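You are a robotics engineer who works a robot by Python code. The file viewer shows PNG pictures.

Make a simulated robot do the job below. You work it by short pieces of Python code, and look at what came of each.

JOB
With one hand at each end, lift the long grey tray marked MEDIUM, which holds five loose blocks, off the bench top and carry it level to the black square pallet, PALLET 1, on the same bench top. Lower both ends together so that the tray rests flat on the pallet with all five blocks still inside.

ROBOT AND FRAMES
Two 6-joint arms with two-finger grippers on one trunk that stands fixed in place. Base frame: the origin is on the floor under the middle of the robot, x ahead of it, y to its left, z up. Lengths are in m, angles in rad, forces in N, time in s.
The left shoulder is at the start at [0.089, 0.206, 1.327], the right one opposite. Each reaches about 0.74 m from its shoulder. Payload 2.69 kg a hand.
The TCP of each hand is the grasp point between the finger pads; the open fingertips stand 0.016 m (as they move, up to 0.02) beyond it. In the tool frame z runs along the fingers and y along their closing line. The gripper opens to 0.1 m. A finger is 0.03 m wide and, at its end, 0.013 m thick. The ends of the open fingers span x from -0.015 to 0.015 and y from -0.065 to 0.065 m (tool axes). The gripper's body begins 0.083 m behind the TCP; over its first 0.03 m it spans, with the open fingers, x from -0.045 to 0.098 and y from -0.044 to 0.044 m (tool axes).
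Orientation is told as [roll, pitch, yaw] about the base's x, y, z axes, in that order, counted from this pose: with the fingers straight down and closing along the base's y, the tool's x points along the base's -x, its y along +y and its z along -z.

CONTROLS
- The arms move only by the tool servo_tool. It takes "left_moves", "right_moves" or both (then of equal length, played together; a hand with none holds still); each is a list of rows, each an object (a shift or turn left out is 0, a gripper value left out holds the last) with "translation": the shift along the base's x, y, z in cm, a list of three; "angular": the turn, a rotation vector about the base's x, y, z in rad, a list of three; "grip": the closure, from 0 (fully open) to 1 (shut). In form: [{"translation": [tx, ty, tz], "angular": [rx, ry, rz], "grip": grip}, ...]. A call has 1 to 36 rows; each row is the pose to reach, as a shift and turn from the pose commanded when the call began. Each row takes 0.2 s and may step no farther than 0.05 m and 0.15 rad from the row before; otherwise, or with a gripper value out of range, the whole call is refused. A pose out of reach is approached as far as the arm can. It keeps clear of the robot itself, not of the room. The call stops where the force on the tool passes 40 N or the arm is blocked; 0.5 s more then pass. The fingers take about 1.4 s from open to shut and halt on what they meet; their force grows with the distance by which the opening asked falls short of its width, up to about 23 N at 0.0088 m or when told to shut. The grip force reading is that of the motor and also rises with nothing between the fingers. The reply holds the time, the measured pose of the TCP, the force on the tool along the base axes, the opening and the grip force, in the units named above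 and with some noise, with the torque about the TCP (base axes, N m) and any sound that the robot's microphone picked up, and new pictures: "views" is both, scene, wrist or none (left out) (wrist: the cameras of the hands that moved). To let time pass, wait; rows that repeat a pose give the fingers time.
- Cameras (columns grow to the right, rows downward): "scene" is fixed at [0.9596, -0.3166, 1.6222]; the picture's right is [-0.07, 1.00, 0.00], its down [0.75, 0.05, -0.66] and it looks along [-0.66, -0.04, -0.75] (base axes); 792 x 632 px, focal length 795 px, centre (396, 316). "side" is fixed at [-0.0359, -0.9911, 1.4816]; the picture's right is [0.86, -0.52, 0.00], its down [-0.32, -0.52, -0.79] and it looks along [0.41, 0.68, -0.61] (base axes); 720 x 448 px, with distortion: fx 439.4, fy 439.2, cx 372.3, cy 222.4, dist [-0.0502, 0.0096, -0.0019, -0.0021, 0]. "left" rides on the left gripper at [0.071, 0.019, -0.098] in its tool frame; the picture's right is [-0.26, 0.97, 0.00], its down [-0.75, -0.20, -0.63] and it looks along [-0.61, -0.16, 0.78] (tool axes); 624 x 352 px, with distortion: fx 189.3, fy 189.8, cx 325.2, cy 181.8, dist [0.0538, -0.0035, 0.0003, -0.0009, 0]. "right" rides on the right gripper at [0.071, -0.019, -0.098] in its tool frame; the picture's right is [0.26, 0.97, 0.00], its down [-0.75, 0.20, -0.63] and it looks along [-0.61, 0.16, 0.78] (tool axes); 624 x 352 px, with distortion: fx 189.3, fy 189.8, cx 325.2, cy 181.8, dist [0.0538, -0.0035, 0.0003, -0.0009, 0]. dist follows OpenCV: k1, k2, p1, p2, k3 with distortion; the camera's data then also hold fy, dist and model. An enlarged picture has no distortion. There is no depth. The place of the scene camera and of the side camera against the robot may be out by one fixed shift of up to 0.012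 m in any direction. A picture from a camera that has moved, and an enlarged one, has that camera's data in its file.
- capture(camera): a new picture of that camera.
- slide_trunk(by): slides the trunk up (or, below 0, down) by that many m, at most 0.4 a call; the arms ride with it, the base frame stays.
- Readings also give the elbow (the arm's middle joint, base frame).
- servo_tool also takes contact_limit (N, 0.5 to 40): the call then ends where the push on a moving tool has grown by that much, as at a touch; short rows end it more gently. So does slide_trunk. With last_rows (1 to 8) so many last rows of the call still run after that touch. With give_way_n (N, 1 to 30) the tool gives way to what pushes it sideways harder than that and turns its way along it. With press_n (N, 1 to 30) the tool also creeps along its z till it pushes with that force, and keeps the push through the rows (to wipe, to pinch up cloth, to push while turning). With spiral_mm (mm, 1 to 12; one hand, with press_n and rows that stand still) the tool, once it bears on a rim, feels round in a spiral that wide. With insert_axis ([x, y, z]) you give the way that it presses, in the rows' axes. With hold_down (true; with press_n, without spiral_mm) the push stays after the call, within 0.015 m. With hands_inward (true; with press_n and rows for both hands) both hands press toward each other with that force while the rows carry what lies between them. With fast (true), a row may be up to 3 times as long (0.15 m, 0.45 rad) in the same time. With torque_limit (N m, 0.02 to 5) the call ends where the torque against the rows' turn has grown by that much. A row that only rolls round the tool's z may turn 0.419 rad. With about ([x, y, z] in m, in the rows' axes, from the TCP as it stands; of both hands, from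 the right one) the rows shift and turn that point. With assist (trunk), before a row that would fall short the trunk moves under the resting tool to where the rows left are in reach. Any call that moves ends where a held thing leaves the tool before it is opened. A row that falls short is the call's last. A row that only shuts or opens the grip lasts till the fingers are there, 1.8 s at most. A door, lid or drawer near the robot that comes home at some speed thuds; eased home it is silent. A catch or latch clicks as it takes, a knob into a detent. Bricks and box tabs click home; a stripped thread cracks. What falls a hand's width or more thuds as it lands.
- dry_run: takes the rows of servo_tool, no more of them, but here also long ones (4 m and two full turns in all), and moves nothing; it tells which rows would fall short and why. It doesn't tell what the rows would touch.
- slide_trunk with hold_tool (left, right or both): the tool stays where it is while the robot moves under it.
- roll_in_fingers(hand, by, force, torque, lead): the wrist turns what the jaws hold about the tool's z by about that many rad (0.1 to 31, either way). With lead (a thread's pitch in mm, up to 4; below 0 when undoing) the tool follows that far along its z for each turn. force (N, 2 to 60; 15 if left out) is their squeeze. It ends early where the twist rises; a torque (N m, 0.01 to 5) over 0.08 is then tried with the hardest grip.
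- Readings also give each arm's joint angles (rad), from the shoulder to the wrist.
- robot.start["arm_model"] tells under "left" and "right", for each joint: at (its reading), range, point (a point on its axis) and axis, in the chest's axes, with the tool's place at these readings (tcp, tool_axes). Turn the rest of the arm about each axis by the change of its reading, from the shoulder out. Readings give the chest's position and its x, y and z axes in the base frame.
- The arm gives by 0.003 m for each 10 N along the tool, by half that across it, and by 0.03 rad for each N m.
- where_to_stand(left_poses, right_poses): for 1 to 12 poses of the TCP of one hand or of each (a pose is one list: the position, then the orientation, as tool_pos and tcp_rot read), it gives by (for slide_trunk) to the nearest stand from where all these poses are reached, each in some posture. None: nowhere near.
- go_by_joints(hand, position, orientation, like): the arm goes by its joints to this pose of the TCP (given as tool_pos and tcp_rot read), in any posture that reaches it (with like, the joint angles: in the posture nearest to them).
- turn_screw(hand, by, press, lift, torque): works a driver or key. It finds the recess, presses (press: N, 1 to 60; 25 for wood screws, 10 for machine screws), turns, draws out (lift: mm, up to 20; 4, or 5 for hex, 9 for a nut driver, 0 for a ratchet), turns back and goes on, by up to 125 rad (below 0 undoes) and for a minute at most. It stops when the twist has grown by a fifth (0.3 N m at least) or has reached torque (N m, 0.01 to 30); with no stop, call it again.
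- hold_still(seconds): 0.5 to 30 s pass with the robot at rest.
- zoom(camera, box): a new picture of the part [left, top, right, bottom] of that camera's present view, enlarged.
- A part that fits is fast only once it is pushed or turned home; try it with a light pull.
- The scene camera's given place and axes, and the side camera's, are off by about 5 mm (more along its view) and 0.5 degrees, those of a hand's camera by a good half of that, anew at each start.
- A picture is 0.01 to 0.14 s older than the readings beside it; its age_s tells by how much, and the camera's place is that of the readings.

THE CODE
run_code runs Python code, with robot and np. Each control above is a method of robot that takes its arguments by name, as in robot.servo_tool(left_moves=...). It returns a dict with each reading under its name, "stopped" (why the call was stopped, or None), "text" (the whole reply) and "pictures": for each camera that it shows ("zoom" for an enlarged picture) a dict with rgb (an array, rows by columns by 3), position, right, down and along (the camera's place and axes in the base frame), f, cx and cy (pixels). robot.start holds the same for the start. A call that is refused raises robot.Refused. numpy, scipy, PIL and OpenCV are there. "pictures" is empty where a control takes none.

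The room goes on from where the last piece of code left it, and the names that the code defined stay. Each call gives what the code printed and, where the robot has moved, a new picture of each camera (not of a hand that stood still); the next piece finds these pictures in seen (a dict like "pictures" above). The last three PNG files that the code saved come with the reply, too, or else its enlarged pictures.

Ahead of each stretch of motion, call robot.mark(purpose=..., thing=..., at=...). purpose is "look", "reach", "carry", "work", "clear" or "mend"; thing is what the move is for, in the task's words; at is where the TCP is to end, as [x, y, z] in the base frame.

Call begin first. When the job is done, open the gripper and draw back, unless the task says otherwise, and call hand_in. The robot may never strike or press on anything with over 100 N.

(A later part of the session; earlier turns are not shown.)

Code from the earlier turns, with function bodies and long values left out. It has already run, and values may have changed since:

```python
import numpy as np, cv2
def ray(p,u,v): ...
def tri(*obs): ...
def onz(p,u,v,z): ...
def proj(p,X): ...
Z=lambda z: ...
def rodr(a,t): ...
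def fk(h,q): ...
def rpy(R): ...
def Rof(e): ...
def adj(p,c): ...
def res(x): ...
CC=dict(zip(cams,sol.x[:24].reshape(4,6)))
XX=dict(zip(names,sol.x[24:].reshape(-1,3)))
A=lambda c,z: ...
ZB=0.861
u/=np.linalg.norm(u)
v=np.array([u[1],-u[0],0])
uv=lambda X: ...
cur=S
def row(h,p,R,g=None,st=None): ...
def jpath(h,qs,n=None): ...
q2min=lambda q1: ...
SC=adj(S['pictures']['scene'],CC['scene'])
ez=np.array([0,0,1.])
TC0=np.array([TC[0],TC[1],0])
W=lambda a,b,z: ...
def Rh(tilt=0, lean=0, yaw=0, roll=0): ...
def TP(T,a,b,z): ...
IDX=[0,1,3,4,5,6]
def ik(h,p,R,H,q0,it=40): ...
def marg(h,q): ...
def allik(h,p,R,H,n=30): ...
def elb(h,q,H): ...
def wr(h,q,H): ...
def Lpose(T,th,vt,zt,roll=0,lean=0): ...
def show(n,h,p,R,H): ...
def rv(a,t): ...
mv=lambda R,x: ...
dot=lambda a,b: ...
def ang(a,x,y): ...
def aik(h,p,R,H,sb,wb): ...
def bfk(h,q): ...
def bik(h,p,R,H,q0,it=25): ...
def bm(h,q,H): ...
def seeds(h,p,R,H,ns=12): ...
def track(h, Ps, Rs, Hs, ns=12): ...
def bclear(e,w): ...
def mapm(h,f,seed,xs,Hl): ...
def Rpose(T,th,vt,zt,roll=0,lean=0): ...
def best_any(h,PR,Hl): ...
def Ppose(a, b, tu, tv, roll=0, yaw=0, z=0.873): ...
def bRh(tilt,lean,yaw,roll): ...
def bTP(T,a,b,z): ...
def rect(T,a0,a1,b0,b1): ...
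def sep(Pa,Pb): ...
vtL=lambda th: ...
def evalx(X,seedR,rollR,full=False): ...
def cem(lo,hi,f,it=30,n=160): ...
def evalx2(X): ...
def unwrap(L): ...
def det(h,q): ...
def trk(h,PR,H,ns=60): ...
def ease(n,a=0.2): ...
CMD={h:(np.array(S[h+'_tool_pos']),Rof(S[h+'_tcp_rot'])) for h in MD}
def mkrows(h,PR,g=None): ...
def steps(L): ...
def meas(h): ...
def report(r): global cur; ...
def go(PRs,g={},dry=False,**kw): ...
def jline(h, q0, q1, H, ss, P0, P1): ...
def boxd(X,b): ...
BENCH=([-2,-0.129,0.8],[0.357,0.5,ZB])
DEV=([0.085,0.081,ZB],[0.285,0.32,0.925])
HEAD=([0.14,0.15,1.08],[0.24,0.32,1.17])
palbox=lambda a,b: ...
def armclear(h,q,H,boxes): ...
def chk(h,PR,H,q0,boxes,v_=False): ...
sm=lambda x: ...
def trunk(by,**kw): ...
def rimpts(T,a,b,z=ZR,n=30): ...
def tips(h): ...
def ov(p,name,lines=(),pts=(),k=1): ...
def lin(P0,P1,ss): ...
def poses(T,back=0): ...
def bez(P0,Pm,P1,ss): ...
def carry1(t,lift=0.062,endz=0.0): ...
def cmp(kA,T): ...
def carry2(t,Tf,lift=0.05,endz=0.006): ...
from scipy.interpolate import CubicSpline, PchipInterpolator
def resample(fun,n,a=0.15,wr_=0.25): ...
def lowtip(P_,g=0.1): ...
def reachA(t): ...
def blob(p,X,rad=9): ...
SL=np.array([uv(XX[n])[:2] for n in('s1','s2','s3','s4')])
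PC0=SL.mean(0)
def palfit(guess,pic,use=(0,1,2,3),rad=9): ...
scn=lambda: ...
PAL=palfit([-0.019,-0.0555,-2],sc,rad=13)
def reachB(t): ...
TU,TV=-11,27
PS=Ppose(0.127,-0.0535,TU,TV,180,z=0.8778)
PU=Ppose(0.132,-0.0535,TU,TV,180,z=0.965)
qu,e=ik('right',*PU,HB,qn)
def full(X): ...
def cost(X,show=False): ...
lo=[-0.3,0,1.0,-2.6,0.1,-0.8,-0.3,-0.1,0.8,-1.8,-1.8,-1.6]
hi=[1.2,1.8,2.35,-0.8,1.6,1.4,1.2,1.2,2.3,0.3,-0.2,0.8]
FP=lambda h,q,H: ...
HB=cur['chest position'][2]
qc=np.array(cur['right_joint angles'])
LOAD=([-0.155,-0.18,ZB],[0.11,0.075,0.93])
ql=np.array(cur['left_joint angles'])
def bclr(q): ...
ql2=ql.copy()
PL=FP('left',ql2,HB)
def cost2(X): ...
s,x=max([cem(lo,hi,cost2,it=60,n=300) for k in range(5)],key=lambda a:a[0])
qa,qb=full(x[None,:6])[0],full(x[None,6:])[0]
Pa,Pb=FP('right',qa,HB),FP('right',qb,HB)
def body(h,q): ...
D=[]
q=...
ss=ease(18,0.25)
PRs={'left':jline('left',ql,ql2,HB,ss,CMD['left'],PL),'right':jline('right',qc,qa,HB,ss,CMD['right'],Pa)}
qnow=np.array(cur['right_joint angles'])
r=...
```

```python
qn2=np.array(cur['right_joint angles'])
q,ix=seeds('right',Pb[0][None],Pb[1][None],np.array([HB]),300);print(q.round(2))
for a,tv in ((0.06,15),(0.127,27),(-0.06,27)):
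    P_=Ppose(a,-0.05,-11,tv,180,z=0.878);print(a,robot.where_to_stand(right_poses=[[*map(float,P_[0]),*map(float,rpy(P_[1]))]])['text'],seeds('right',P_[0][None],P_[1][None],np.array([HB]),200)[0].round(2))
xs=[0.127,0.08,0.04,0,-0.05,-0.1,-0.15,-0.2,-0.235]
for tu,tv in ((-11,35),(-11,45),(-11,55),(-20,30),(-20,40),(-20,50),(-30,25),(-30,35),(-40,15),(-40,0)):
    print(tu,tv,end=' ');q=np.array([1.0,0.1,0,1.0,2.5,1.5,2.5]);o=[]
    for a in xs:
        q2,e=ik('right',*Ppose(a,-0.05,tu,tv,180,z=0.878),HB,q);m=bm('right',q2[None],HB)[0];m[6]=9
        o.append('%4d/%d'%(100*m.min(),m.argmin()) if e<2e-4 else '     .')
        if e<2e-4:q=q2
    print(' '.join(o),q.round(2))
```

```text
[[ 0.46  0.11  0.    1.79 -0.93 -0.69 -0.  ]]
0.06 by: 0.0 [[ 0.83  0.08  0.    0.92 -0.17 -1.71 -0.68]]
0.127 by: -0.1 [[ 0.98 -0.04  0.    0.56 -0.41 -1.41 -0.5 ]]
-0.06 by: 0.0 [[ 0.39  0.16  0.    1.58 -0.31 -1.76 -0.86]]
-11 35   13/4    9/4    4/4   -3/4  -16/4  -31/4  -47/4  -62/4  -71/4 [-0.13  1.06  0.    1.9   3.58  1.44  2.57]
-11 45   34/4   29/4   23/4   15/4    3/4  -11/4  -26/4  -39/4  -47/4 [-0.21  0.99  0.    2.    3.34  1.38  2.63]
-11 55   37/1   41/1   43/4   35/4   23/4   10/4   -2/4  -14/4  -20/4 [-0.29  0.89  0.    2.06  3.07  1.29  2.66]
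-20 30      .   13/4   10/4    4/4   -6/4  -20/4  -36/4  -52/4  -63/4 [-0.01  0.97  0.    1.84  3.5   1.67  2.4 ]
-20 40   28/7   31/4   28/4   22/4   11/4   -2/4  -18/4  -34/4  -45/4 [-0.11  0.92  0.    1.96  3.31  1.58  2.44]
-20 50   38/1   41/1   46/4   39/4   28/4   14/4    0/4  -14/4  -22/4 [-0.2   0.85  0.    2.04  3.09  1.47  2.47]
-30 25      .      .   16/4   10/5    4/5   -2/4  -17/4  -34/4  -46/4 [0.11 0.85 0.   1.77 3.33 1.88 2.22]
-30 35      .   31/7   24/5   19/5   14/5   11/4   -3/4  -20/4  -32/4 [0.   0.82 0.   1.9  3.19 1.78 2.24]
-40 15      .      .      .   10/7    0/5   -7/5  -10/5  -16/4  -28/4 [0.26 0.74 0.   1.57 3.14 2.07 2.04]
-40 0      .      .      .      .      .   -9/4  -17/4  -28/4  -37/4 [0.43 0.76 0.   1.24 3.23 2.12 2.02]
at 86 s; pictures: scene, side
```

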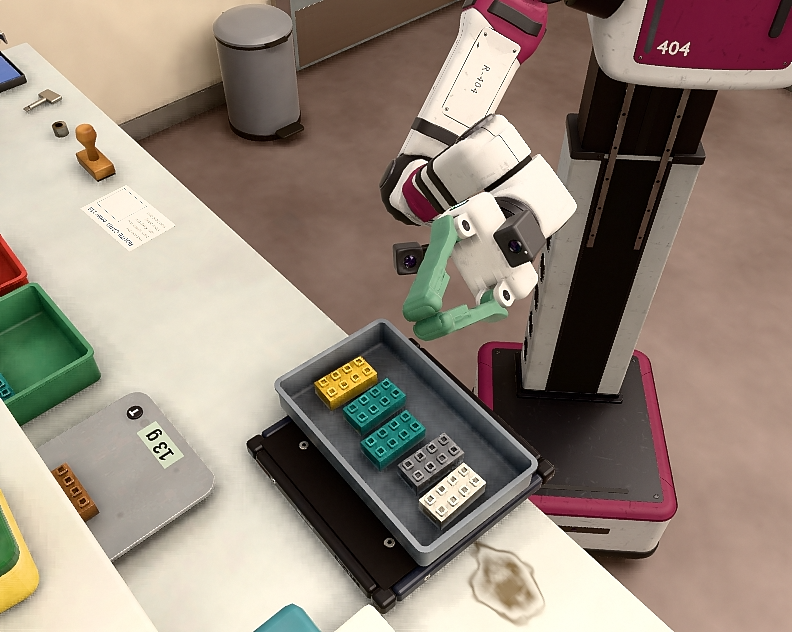

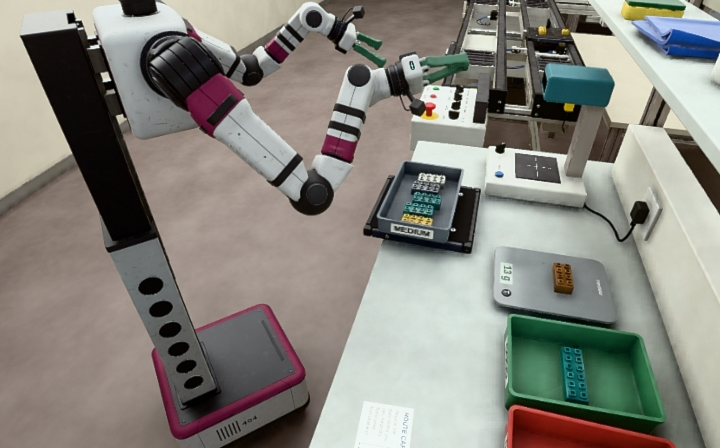

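```python
def cost3(X,show=False):
    qb=full(X);n=len(X);S_=np.linspace(0,1,11)
    Pp=np.stack([bfk('right',qn2+(qb-qn2)*s)[0] for s in S_],1)+HB*ez
    c=np.min([bclr(qn2+(qb-qn2)*s) for s in S_],0)
    Ln=np.linalg.norm(np.diff(Pp,axis=1),axis=2).sum(1)+np.linalg.norm(Pp[:,-1]-PU[0],axis=1)
    Jn=np.linalg.norm(qb-qn2,axis=1)+np.linalg.norm(qu-qb,axis=1)
    p,R,_,_=bfk('right',qb);qf=qb.copy();qf[:,4]+=np.pi;qf[:,5]*=-1;qf[:,6]+=np.pi;qf[:,1]+=0.3
    qf,e=bik('right',p,R,0,qf,12);mf=np.minimum(np.abs(qf[:,4]-np.pi)-0.279,np.abs(qf[:,6]-np.pi)-0.14)
    pen=np.maximum(det('right',qb)+0.014,0)*200+np.maximum(0.35-bm('right',qb,HB).min(1),0)*5+10*np.maximum(0.075-c,0)+np.maximum(dot(Pp-TC0,v).max(1)-0.06,0)*10+5*np.maximum(mf+0.15,0)+e*50
    if show:print(np.array([uv(p) for p in Pp[0]]),Ln,Jn,pen,c,qf)
    return -(Ln+0.12*Jn+pen)
s,x=cem([0,-0.1,0.9,-1.2,-1.8,-1],[1.2,0.8,2.2,0.2,-0.6,0.6],cost3,it=40,n=200);qb=full(x[None])[0];print(s,qb);cost3(x[None],True)
Pb=FP('right',qb,HB);print(seeds('right',Pb[0][None],Pb[1][None],np.array([HB]),300)[0].round(2))
print(robot.where_to_stand(right_poses=[[*map(float,Pb[0]),*map(float,rpy(Pb[1]))]])['text'])
print(robot.dry_run(right_moves=mkrows('right',[Pb]))['text'])
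```

```text
-1.2903014219085398 [ 0.5178  0.0396  0.      1.6969 -0.2187 -0.782   0.6   ]
[[ 0.0565 -0.0148  1.1968]
 [ 0.0493 -0.011   1.2326]
 [ 0.0505 -0.0196  1.2605]
 [ 0.0627 -0.0351  1.2772]
 [ 0.085  -0.0515  1.2805]
 [ 0.1137 -0.0636  1.2696]
 [ 0.143  -0.0679  1.2452]
 [ 0.1663 -0.0636  1.2102]
 [ 0.1779 -0.0519  1.1694]
 [ 0.1741 -0.0365  1.1284]
 [ 0.1542 -0.0219  1.0935]] [0.491] [6.0423] [0.0742] [0.0676] [[0.5166 0.4444 0.     1.72   3.2705 0.8061 3.8176]]
[[ 0.52  0.04  0.    1.7  -0.22 -0.78  0.6 ]]
by: 0.0
right hand would fall short: row 1 (row 1: joint 6 at its end (1 is at the shoulder); short by 0.141 m and 1.274 rad; another posture of the arm reaches the last pose; with assist the robot looks for a place from which the rows are in reach)
at 86 s; pictures: scene, side
```

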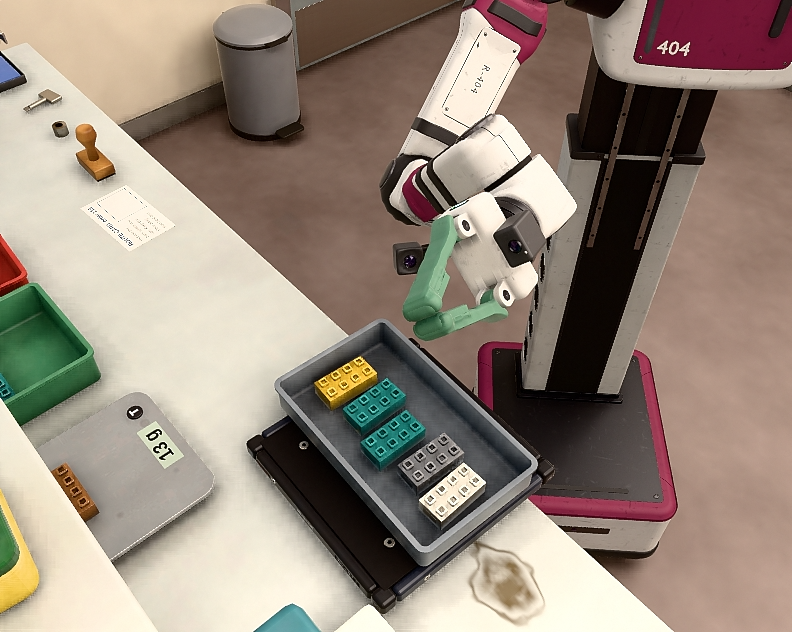

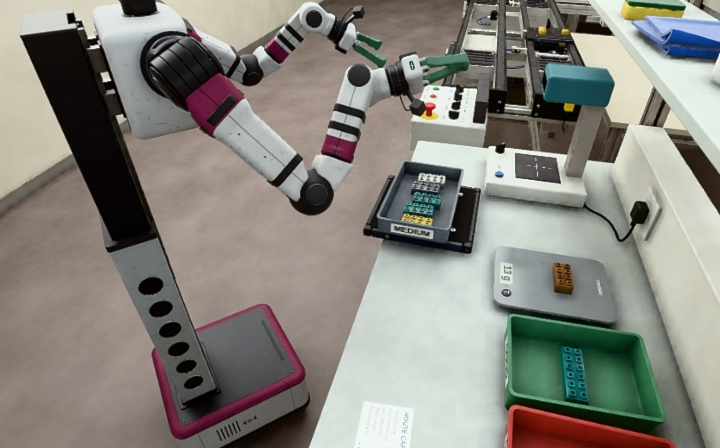

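```python
qb[6]=-0.05;qb[4]=-0.28;cost3(qb[IDX][None],True);Pb=FP('right',qb,HB)
robot.mark(purpose='mend',thing='right wrist posture for pushing PALLET 1 back',at=[float(a) for a in Pb[0]])
try:
    r=robot.go_by_joints(hand='right',position=[float(a) for a in Pb[0]],orientation=[float(a) for a in rpy(Pb[1])],like=[float(a) for a in qb])
    CMD['right']=Pb;report(r)
except robot.Refused as e:print('refused',e)
```

```text
[[ 0.0565 -0.0148  1.1968]
 [ 0.0485 -0.0108  1.2332]
 [ 0.0492 -0.0195  1.2615]
 [ 0.0611 -0.0352  1.2785]
 [ 0.0835 -0.0517  1.2819]
 [ 0.1123 -0.0635  1.2708]
 [ 0.1413 -0.0671  1.2462]
 [ 0.1639 -0.0617  1.2114]
 [ 0.1742 -0.049   1.1711]
 [ 0.1688 -0.0328  1.1314]
 [ 0.1471 -0.0181  1.0986]] [0.4949] [6.1271] [0.1183] [0.0676] [[0.5151 0.4479 0.     1.751  3.2117 0.8386 3.1692]]
time: 89.8
left_tool_pos: [0.6466, 0.1067, 1.1041]
left_tcp_rot: [-0.324, 1.016, 2.416]
left_ft_force: [0.2, -0.4, -0.3]
left_moment: [-0.01, 0.03, -0.03]
left_finger_gap: 0.0979
left_gripper_force: 0.0
left_joint angles: [0.808, 0.304, 0.0, 1.541, -2.665, 1.258, -0.248]
left_elbow: [0.3113, 0.2653, 1.0658]
right_tool_pos: [0.6456, -0.2434, 1.098]
right_tcp_rot: [-1.223, -1.198, 1.166]
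right_ft_force: [-1.4, -0.2, -0.2]
right_moment: [0.03, -0.02, -0.05]
right_finger_gap: 0.0
right_gripper_force: 21.6
right_joint angles: [0.518, 0.038, 0.0, 1.695, -0.286, -0.78, -0.049]
right_elbow: [0.2439, -0.2055, 0.9938]
trunk travel left (down, up): [-0.788, 0.152]
chest position: [0.0003, -0.0003, 1.2305]
chest axes: [[1.0, 0.0, -0.0002], [0.0, 1.0, 0.0], [0.0002, 0.0, 1.0]]
left uvz [ 0.3972 -0.2636  1.1041] err [0.0015 0.     0.0007] [ 0.0011  0.0032 -0.0023]
right uvz [ 0.147  -0.0187  1.098 ] err [-0.0005  0.0003 -0.0006] [-0.002  -0.0002  0.0004]
at 90 s; pictures: scene, right, side
```

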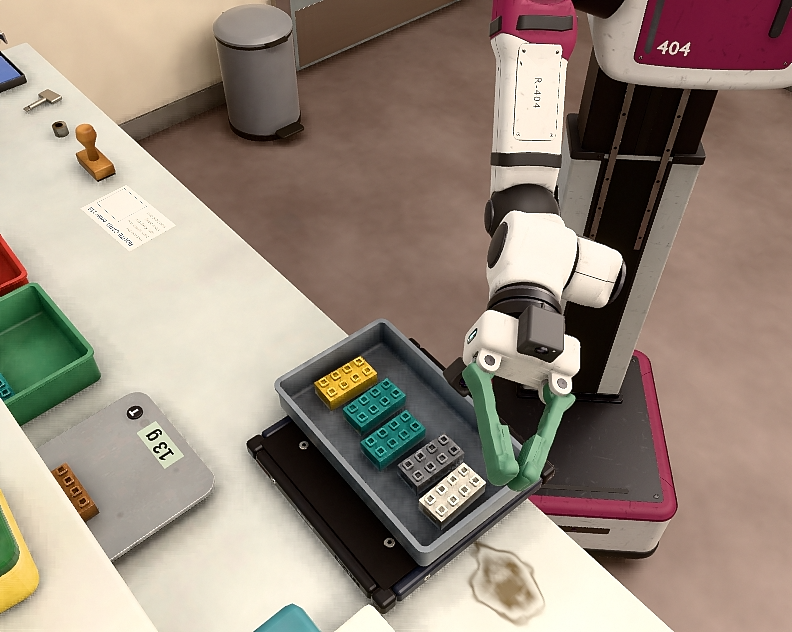

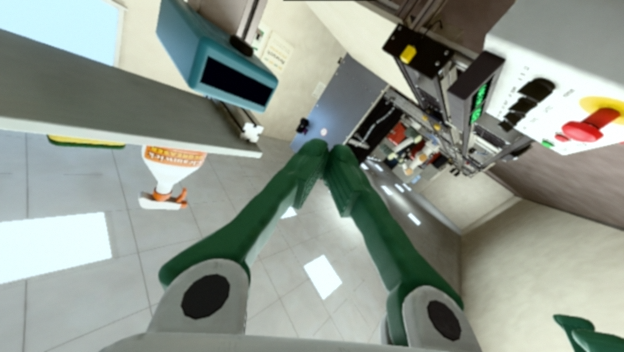

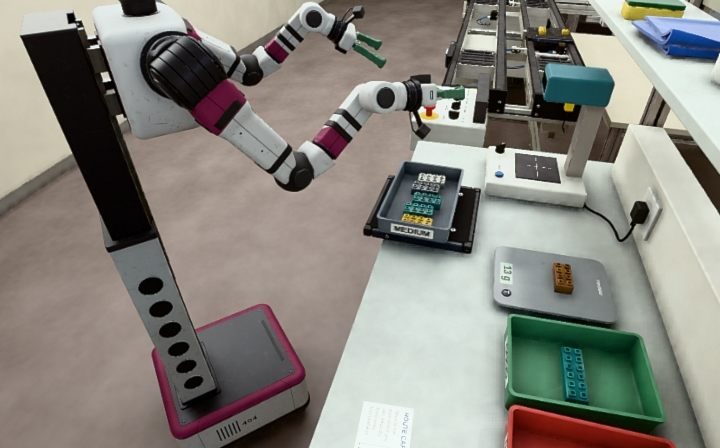

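```python
qn3=np.array(cur['right_joint angles'])
PS=Ppose(0.125,-0.0535,TU,TV,180,z=0.8785)
P0=CMD['right'];a0=uv(P0[0]);a1=uv(PS[0])
def reachC(t):
    w=PchipInterpolator([0,0.5,0.8,1],np.array([a0,[0.145,-0.042,0.995],[0.136,-0.054,0.928],a1]))(t)
    return W(*w),lin(P0,PS,[1-(1-min(1,t/0.9))**1.5])[0][1]
PR=resample(reachC,22,0.3)
HPts=np.array([[x,y,z] for x in(0.05,0.098) for y in(-0.044,0.005) for z in(-0.083,-0.12)])
TRAY=([-0.152,-0.14,0.889],[0.108,0.02,0.929])
print(chk('right',PR,HB,qn3,[BENCH,HEAD,LOAD])[0],'camera clear',min(boxd(p+HPts@R.T,TRAY) for p,R in PR))
PE=Ppose(-0.234,-0.041,TU,TV,180,z=0.8785)
if go({'right':PR+lin(PS,PE,np.linspace(0.1,1,10))},dry=True) is None:
    robot.mark(purpose='reach',thing='PALLET 1',at=[float(a) for a in PS[0]])
    if min(boxd(p+HPts@R.T,TRAY) for p,R in PR)>0.012:
        r=go({'right':PR})
        zs=robot.zoom(camera='scene',box=[380,440,600,620]);ov(A('scene',zs),'c.png',[],[tips('right')],1.3)
```

```text
right m 0.34 (row 21, c7) clear 0.078 (row 21) dq 0.13 camera clear 0.03771605348242857
[(np.float64(3.59), np.float64(0.109), np.float64(0.109))] every row is in reach
[(np.float64(1.71), np.float64(0.109), np.float64(0.109))] every row is in reach
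time: 94.5
left_tool_pos: [0.6467, 0.1067, 1.1041]
left_tcp_rot: [-0.324, 1.016, 2.416]
left_ft_force: [-0.3, 0.6, -0.3]
left_moment: [-0.03, 0.0, -0.02]
left_finger_gap: 0.0979
left_gripper_force: 0.1
left_joint angles: [0.808, 0.304, 0.0, 1.541, -2.665, 1.258, -0.248]
left_elbow: [0.3113, 0.2653, 1.0658]
right_tool_pos: [0.6052, -0.2295, 0.8852]
right_tcp_rot: [-0.471, 0.188, 0.794]
right_ft_force: [-0.1, 0.7, 0.0]
right_moment: [-0.02, 0.03, 0.0]
right_finger_gap: 0.0
right_gripper_force: 21.8
right_joint angles: [0.956, -0.051, 0.0, 0.599, -0.415, -1.433, -0.504]
right_elbow: [0.3222, -0.1554, 1.0837]
right joints allow a turn about the tool's z of: [3.491, -2.443]
trunk travel left (down, up): [-0.788, 0.152]
chest position: [-0.0001, 0.0004, 1.2302]
chest axes: [[1.0, 0.0, -0.0003], [0.0, 1.0, -0.0001], [0.0003, 0.0001, 1.0]]
left uvz [ 0.3973 -0.2635  1.1041] err [0.0016 0.     0.0007] [ 0.0011  0.0032 -0.0023]
right uvz [ 0.1286 -0.0572  0.8852] err [ 0.0018  0.001  -0.0016] [ 0.003  -0.0026  0.0008]
at 94 s; pictures: scene, right, side, c.png
```

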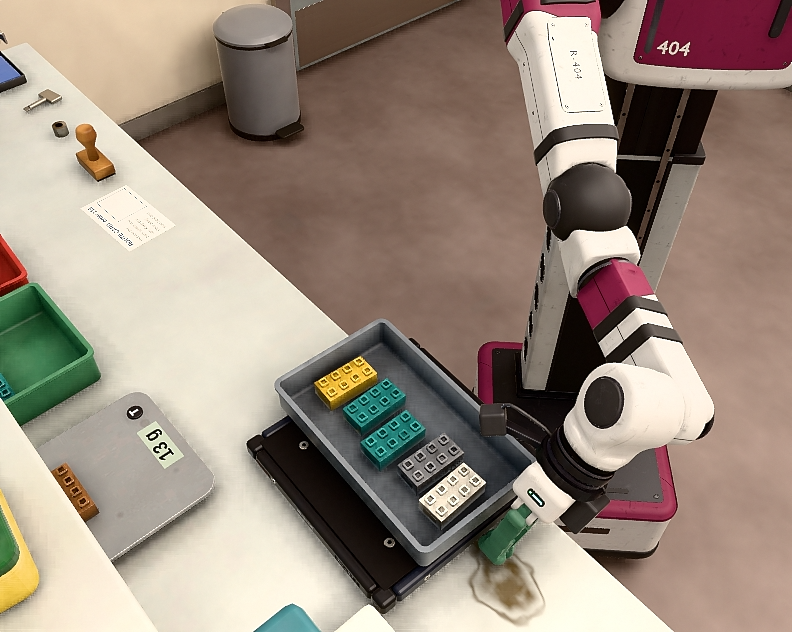

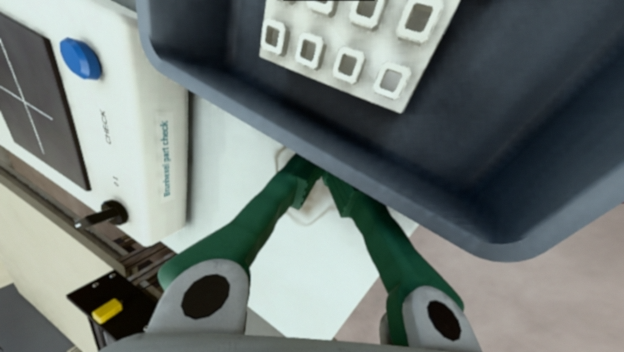

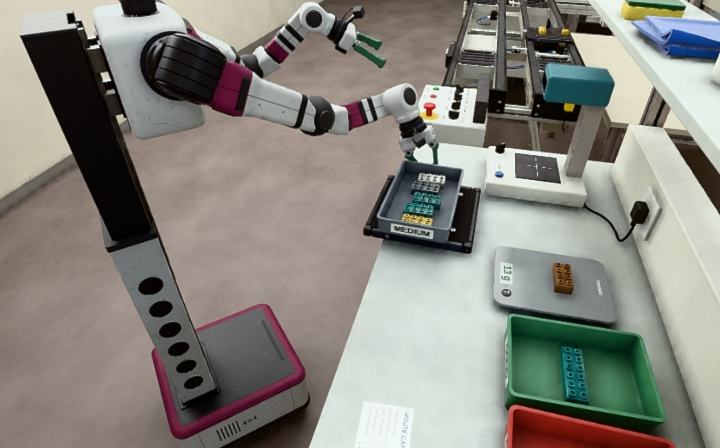

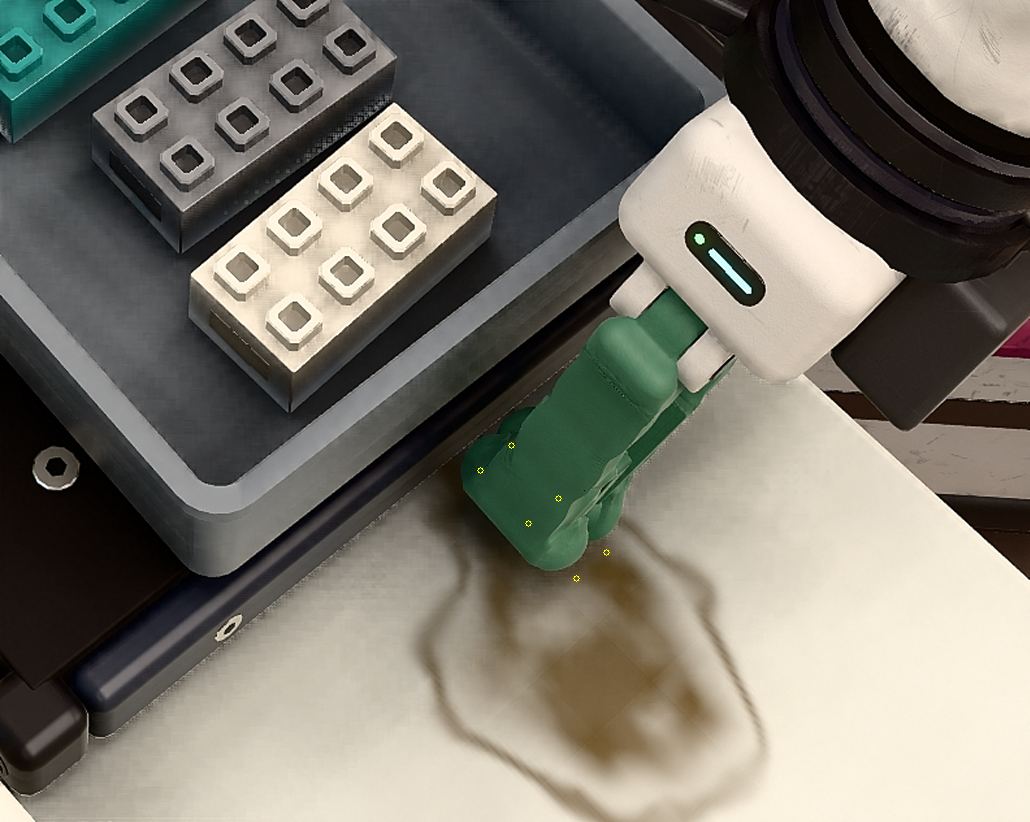

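```python
robot.mark(purpose='work',thing='PALLET 1 with the tray, slid back to its own place',at=[float(a) for a in PE[0]])
PE=(PE[0]-0.001*ez,PE[1]);L=np.linalg.norm(PE[0]-PS[0])
ds=np.cumsum([2,3,3,2.5,2.5,3,4,6,8,10,11,11,11,10,8,6,4,2])/1000
r=go({'right':lin(PS,PE,ds/L)})
def yellow(pic):
    im=pic['rgb'].astype(int);m=(im[...,0]>170)&(im[...,1]>120)&(im[...,2]<90);m[:,:60]=0;m[:190]=0
    yy,xx=np.nonzero(m);return uv(onz(pic,xx.mean(),yy.mean(),0.911))
def rel(X,pal):
    a=np.radians(pal[2]);d=X[:2]-pal[:2];return np.array([d[0]*np.cos(a)-d[1]*np.sin(a),d[0]*np.sin(a)+d[1]*np.cos(a)])
print('before',rel(yellow(adj(seen['scene'],CC['scene'])),PAL[0]))
sc=scn();a=uv(meas('right')[0]);pf=palfit([a[0]-0.134,-0.051,-1],sc,use=(1,2),rad=11);print(pf,rel(yellow(sc),pf[0]))
zs=robot.zoom(camera='scene',box=[150,240,560,570])
```

```text
[(np.float64(1.1), np.float64(0.0), np.float64(0.0))] every row is in reach
time: 98.3
left_tool_pos: [0.6471, 0.1079, 1.104]
left_tcp_rot: [-0.32, 1.015, 2.417]
left_ft_force: [0.2, 0.0, 0.7]
left_moment: [-0.02, 0.0, -0.01]
left_finger_gap: 0.0979
left_gripper_force: 0.1
left_joint angles: [0.808, 0.304, 0.0, 1.541, -2.665, 1.258, -0.248]
left_elbow: [0.3113, 0.2653, 1.0658]
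right_tool_pos: [0.5317, -0.3078, 0.8869]
right_tcp_rot: [-0.471, 0.188, 0.794]
right_ft_force: [2.2, 2.2, -1.8]
right_moment: [0.01, -0.03, -0.01]
right_finger_gap: 0.0
right_gripper_force: 21.6
right_joint angles: [0.581, 0.04, 0.0, 1.288, -0.4, -1.677, -0.766]
right_elbow: [0.2575, -0.2017, 1.0013]
right joints allow a turn about the tool's z of: [3.665, -2.094]
trunk travel left (down, up): [-0.788, 0.152]
chest position: [0.0016, 0.0005, 1.2317]
chest axes: [[1.0, 0.0001, -0.0011], [-0.0001, 1.0, -0.0007], [0.0011, 0.0007, 1.0]]
left uvz [ 0.3984 -0.2641  1.104 ] err [0.002  0.0012 0.0006] [ 0.0002  0.0053 -0.0047]
right uvz [ 0.0212 -0.0547  0.8869] err [0.0007 0.0015 0.0004] [ 0.003  -0.0026  0.0008]
before [-0.1039  0.0197]
(array([-0.1173, -0.0453, -0.9824]), [1, 2], np.float64(0.0004883725142434125)) [-0.0972  0.0231]
at 98 s; pictures: scene, right, side, 294_zoom.png
```

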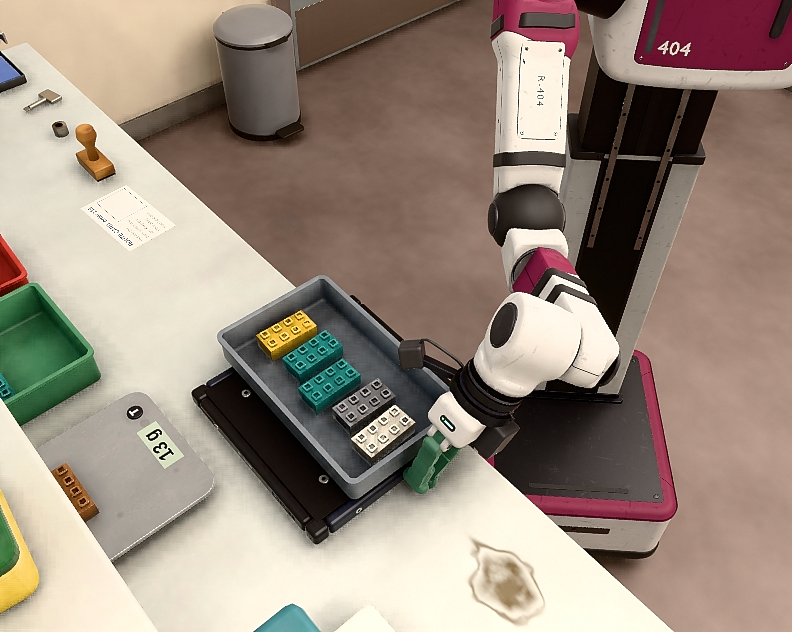

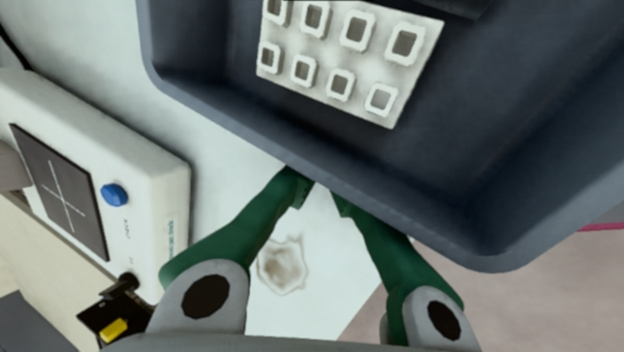

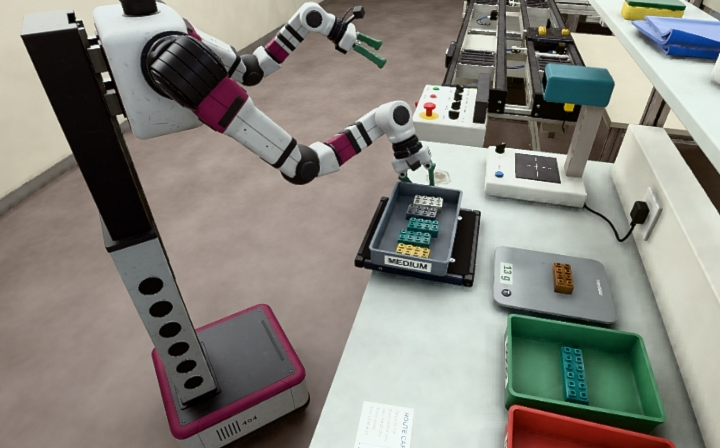

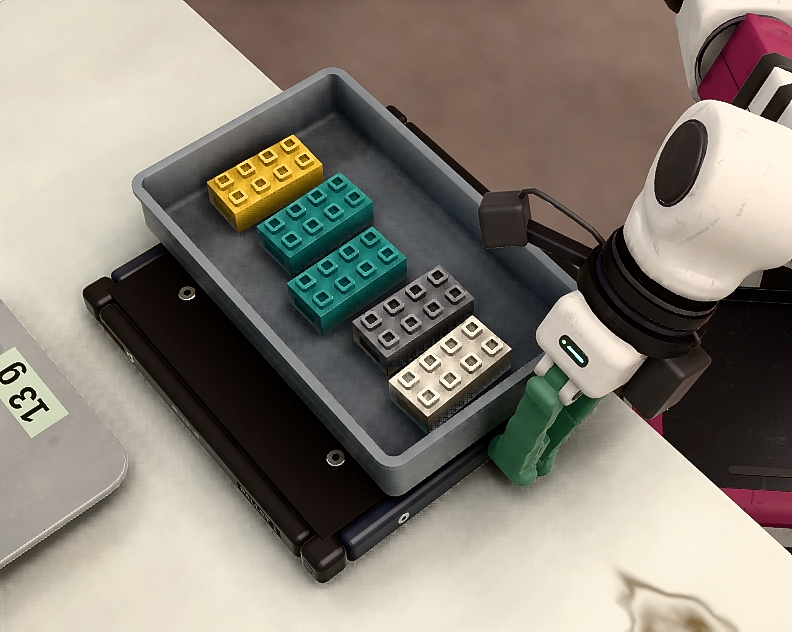

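```python
cr=[uv(onz(A('scene',zs),*px,0.928)) for px in((332,73),(137,185),(393,461))]
tc=rel((cr[0]+cr[2])/2,pf[0]);print(cr,'tray centre on pallet',tc)
if abs(tc[0]+0.002)<0.008:
    P1=(CMD['right'][0]-0.17*u+0.0078*v-0.0007*ez,PS[1])
    r=go({'right':lin(CMD['right'],P1,ease(18,0.25))})
    sc=scn();a=uv(meas('right')[0]);pf=palfit([a[0]-0.1385,-0.032,1],sc,use=(1,2),rad=10);print(pf)
    zs=robot.zoom(camera='scene',box=[70,170,440,470])
```

```text
[array([-0.2451, -0.1284,  0.928 ]), array([-0.2484,  0.016 ,  0.928 ]), array([-0.0045,  0.02  ,  0.928 ])] tray centre on pallet [-0.0076 -0.0088]
[(np.float64(1.26), np.float64(0.0), np.float64(0.0))] every row is in reach
time: 102.3
left_tool_pos: [0.6467, 0.1083, 1.1041]
left_tcp_rot: [-0.322, 1.015, 2.417]
left_ft_force: [-1.0, 0.2, 0.2]
left_moment: [-0.01, -0.01, 0.02]
left_finger_gap: 0.0979
left_gripper_force: 0.1
left_joint angles: [0.806, 0.304, 0.0, 1.539, -2.665, 1.258, -0.248]
left_elbow: [0.3107, 0.2634, 1.067]
right_tool_pos: [0.4191, -0.4329, 0.8875]
right_tcp_rot: [-0.47, 0.186, 0.792]
right_ft_force: [3.2, 5.2, 2.0]
right_moment: [-0.03, -0.08, 0.05]
right_finger_gap: 0.0
right_gripper_force: 21.9
right_joint angles: [0.182, 0.386, 0.0, 1.813, -0.073, -1.782, -0.836]
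right_elbow: [0.1509, -0.3161, 0.9754]
right joints allow a turn about the tool's z of: [3.84, -2.094]
trunk travel left (down, up): [-0.788, 0.152]
chest position: [0.0012, 0.0007, 1.2317]
chest axes: [[1.0, 0.0004, -0.0006], [-0.0004, 1.0, -0.0009], [0.0006, 0.0009, 1.0]]
left uvz [ 0.3984 -0.2647  1.1041] err [0.0016 0.0016 0.0007] [ 0.001   0.0046 -0.003 ]
right uvz [-0.1469 -0.0471  0.8875] err [0.0018 0.003  0.0017] [ 0.0051 -0.0033 -0.0014]
(array([-0.2861, -0.0325,  1.9957]), [1, 2], np.float64(0.0013965923643681766))
at 102 s; pictures: scene, right, side, 299_zoom.png
```

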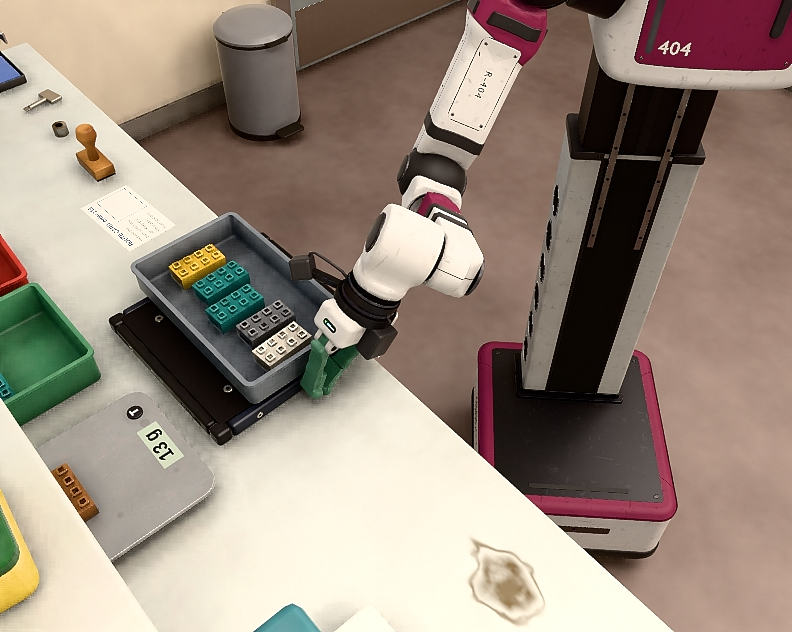

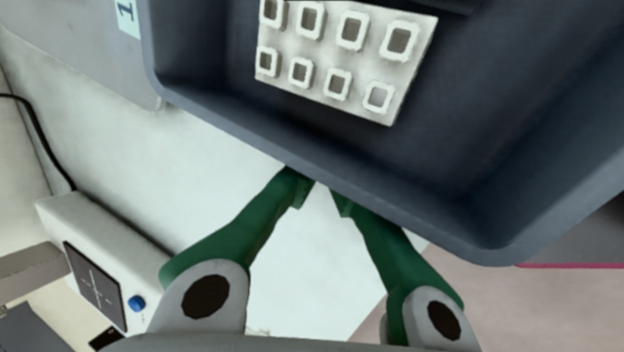

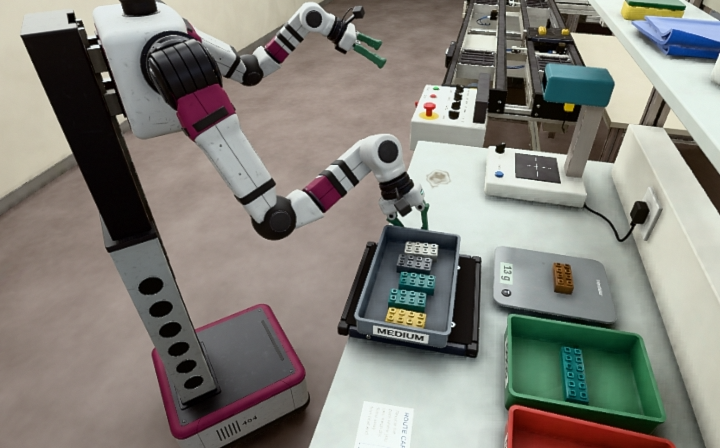

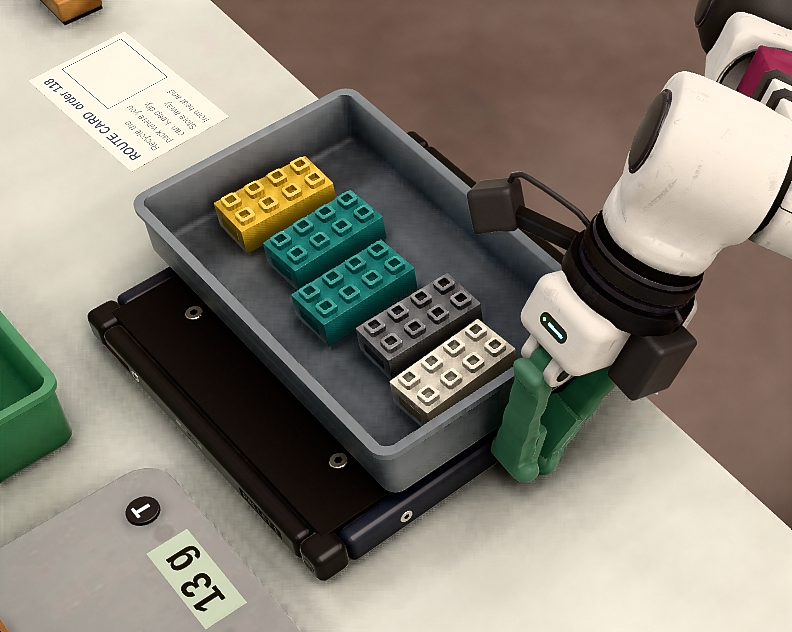

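```python
cr0=[uv(onz(SC,*px,0.928)) for px in((382,321),(277,385),(425,549))];print('at set-down',rel((cr0[0]+cr0[2])/2,PAL[0]))
p=A('scene',zs);s2,s3=[uv(onz(p,*px,0.884)) for px in((193,312),(338,460))];print(s2,s3)
yaw=np.degrees(np.arctan2(-(s3-s2)[1],(s3-s2)[0]))-np.degrees(np.arctan2(-(SL[2]-SL[1])[1],(SL[2]-SL[1])[0]))+2.2
cr=[uv(onz(p,*px,0.928)) for px in((345,93),(139,203),(385,451))];print(yaw,cr,'now',rel((cr[0]+cr[2])/2,pf[0]),'tray yaw',np.degrees(np.arctan2(-(cr[2]-cr[1])[1],(cr[2]-cr[1])[0])))
print('pins on pallet',[rel(uv(XX[n]),[-0.3678,-0.0306,2.22]) for n in('p1','p2','p3','p4')])
zt=robot.zoom(camera='scene',box=[270,320,380,410]);zu=robot.zoom(camera='side',box=[365,190,455,250])
```

```text
at set-down [-0.0062 -0.008 ]
[-0.3595  0.041   0.884 ] [-0.2129  0.0372  0.884 ]
1.2088434294729509 [array([-0.4165, -0.1113,  0.928 ]), array([-0.4146,  0.0336,  0.928 ]), array([-0.17  ,  0.0288,  0.928 ])] now [-0.0069 -0.009 ] tray yaw 1.1138695420859874
pins on pallet [array([-0.0174, -0.0404]), array([-0.0176,  0.0186]), array([0.0145, 0.0185]), array([ 0.0145, -0.0405])]
at 102 s; pictures: 301_zoom.png, 302_zoom.png
```

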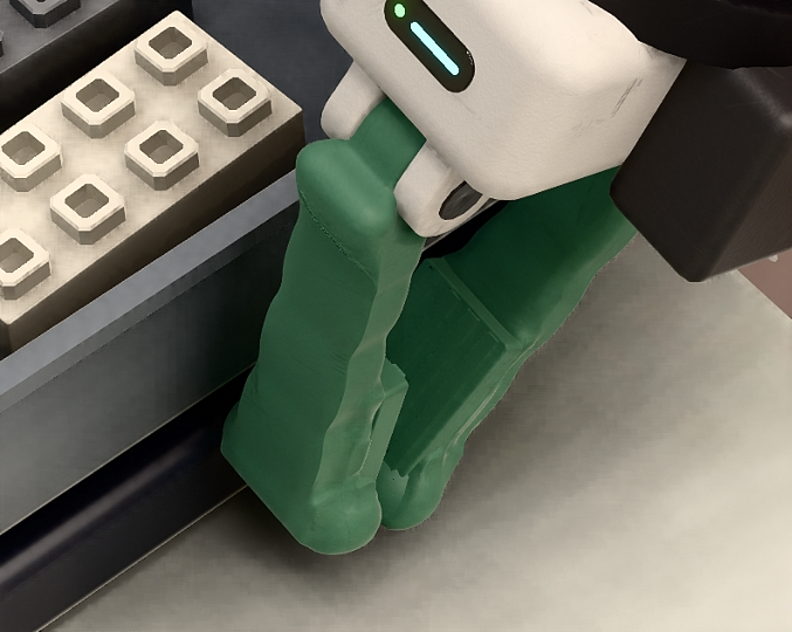

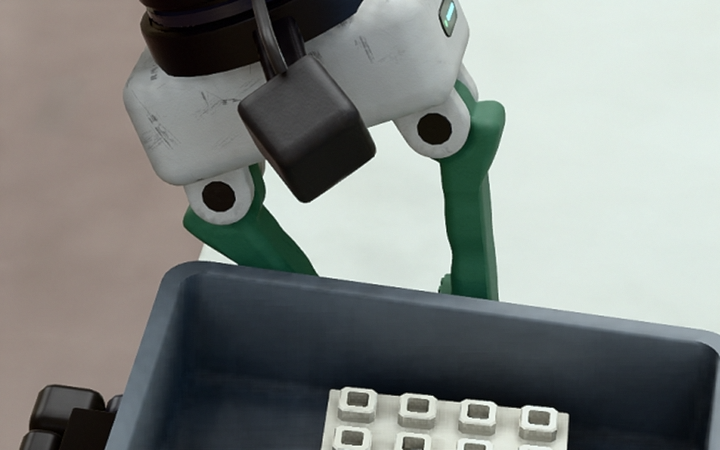

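```python
P1=(CMD['right'][0]-0.080*u+0.002*v-0.0007*ez,PS[1])
r=go({'right':lin(CMD['right'],P1,ease(11,0.35))})
zs=robot.zoom(camera='scene',box=[50,130,400,420]);p=A('scene',zs)
pf=palfit([-0.3675,-0.029,2.4],p,use=(1,2),rad=16);print(pf,'first stood at',PC0)
```

```text
[(np.float64(1.12), np.float64(0.0), np.float64(0.0))] every row is in reach
time: 104.8
left_tool_pos: [0.6467, 0.1083, 1.1042]
left_tcp_rot: [-0.322, 1.015, 2.417]
left_ft_force: [-0.6, -0.2, -0.5]
left_moment: [0.0, -0.02, 0.0]
left_finger_gap: 0.0979
left_gripper_force: 0.0
left_joint angles: [0.808, 0.304, 0.0, 1.539, -2.665, 1.258, -0.248]
left_elbow: [0.3107, 0.2634, 1.067]
right_tool_pos: [0.3644, -0.4924, 0.8863]
right_tcp_rot: [-0.473, 0.187, 0.794]
right_ft_force: [3.4, 4.0, 0.6]
right_moment: [-0.01, -0.01, 0.03]
right_finger_gap: 0.0
right_gripper_force: 22.2
right_joint angles: [-0.045, 0.651, 0.0, 1.948, 0.182, -1.684, -0.712]
right_elbow: [0.0826, -0.3874, 1.0024]
right joints allow a turn about the tool's z of: [3.665, -2.269]
trunk travel left (down, up): [-0.788, 0.152]
chest position: [0.0011, 0.0007, 1.2317]
chest axes: [[1.0, 0.0003, -0.0006], [-0.0003, 1.0, -0.0009], [0.0006, 0.0009, 1.0]]
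left uvz [ 0.3984 -0.2647  1.1042] err [0.0016 0.0016 0.0008] [ 0.001   0.0046 -0.003 ]
right uvz [-0.2277 -0.0444  0.8863] err [0.0018 0.0019 0.0012] [ 0.0023 -0.0047  0.0012]
(array([-0.3632, -0.025 ,  3.5031]), [1, 2], np.float64(3.6588517060565096e-06)) first stood at [-0.3673 -0.0306]
at 105 s; pictures: scene, right, side, 305_zoom.png
```

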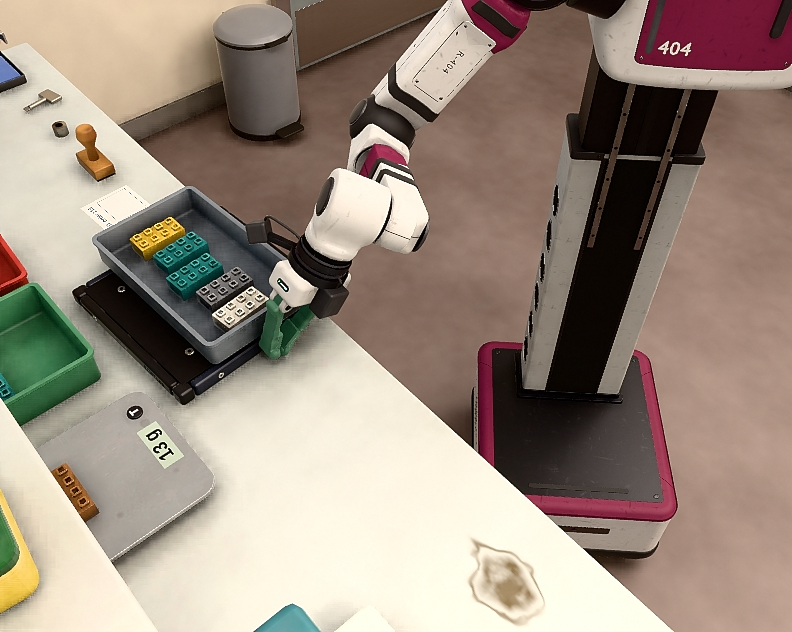

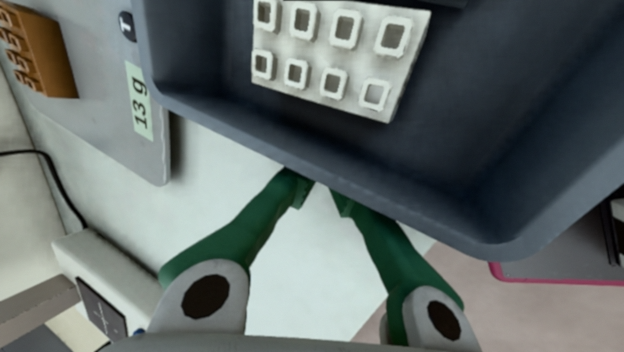

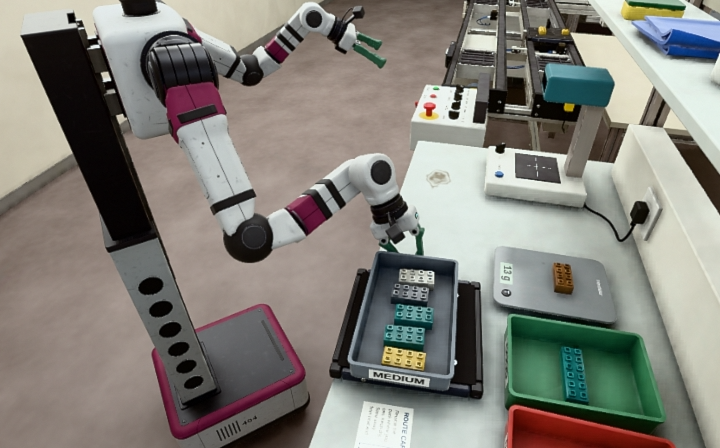

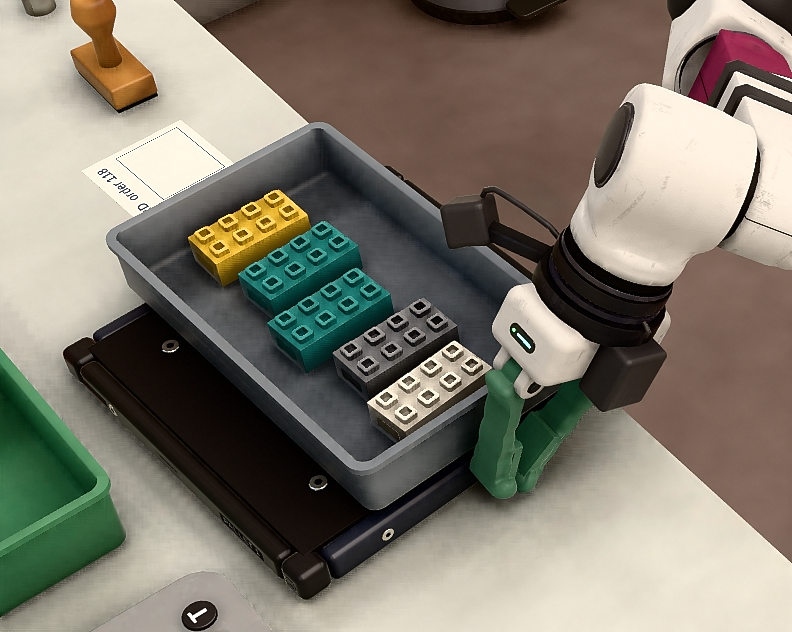

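```python
PW=Ppose(-0.07,-0.10,-5,50,180,z=1.0)
robot.mark(purpose='clear',thing='PALLET 1 and the tray',at=[float(a) for a in PW[0]])
ss=ease(14,0.3);P0=CMD['right']
PR=[(p,lin(P0,PW,[s**1.5])[0][1]) for (p,_),s in zip(bez(P0,P0[0]+0.07*u+0.03*ez,PW,ss),ss)]
gg=list(1-sm((ss-0.35)/0.55))
print(chk('right',PR,HB,cur['right_joint angles'],[BENCH,HEAD,DEV,([-0.5,-0.16,ZB],[-0.24,0.1,0.93])])[0],[round(lowtip(P_,0.1*(1-g)),3) for P_,g in zip(PR,gg)])
r=go({'right':PR},{'right':gg})
zs=robot.zoom(camera='scene',box=[60,170,360,420]);zt=robot.zoom(camera='side',box=[315,240,495,410])
```

```text
right m 0.18 (row 7, c5) clear 0.066 (row 0) dq 0.12 [np.float64(0.861), np.float64(0.863), np.float64(0.867), np.float64(0.874), np.float64(0.883), np.float64(0.893), np.float64(0.9), np.float64(0.905), np.float64(0.909), np.float64(0.916), np.float64(0.926), np.float64(0.936), np.float64(0.942), np.float64(0.944)]
[(np.float64(2.53), np.float64(0.055), np.float64(0.055))] every row is in reach
time: 107.9
left_tool_pos: [0.6467, 0.1079, 1.1038]
left_tcp_rot: [-0.322, 1.017, 2.417]
left_ft_force: [-0.2, -0.3, 0.2]
left_moment: [0.01, -0.01, -0.06]
left_finger_gap: 0.0979
left_gripper_force: 0.1
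left_joint angles: [0.808, 0.305, 0.0, 1.539, -2.665, 1.257, -0.248]
left_elbow: [0.3092, 0.2641, 1.0671]
right_tool_pos: [0.4309, -0.3369, 1.0086]
right_tcp_rot: [-0.873, 0.088, 0.794]
right_ft_force: [0.2, -0.5, -0.3]
right_moment: [0.0, -0.04, 0.02]
right_finger_gap: 0.1
right_gripper_force: 0.0
right_joint angles: [0.269, -0.112, 0.0, 2.145, -0.766, -1.7, -1.147]
right_elbow: [0.1682, -0.1737, 0.9594]
right joints allow a turn about the tool's z of: [4.014, -1.745]
trunk travel left (down, up): [-0.788, 0.152]
chest position: [-0.0001, -0.0001, 1.2299]
chest axes: [[1.0, 0.0, -0.0001], [0.0, 1.0, -0.0001], [0.0001, 0.0001, 1.0]]
left uvz [ 0.3981 -0.2644  1.1038] err [0.0016 0.0012 0.0004] [-0.0003  0.0031 -0.003 ]
right uvz [-0.0702 -0.1061  1.0086] err [ 0.0003 -0.0014  0.0025] [-0.0008  0.0003  0.0009]
at 108 s; pictures: scene, right, side, 309_zoom.png, 310_zoom.png
```

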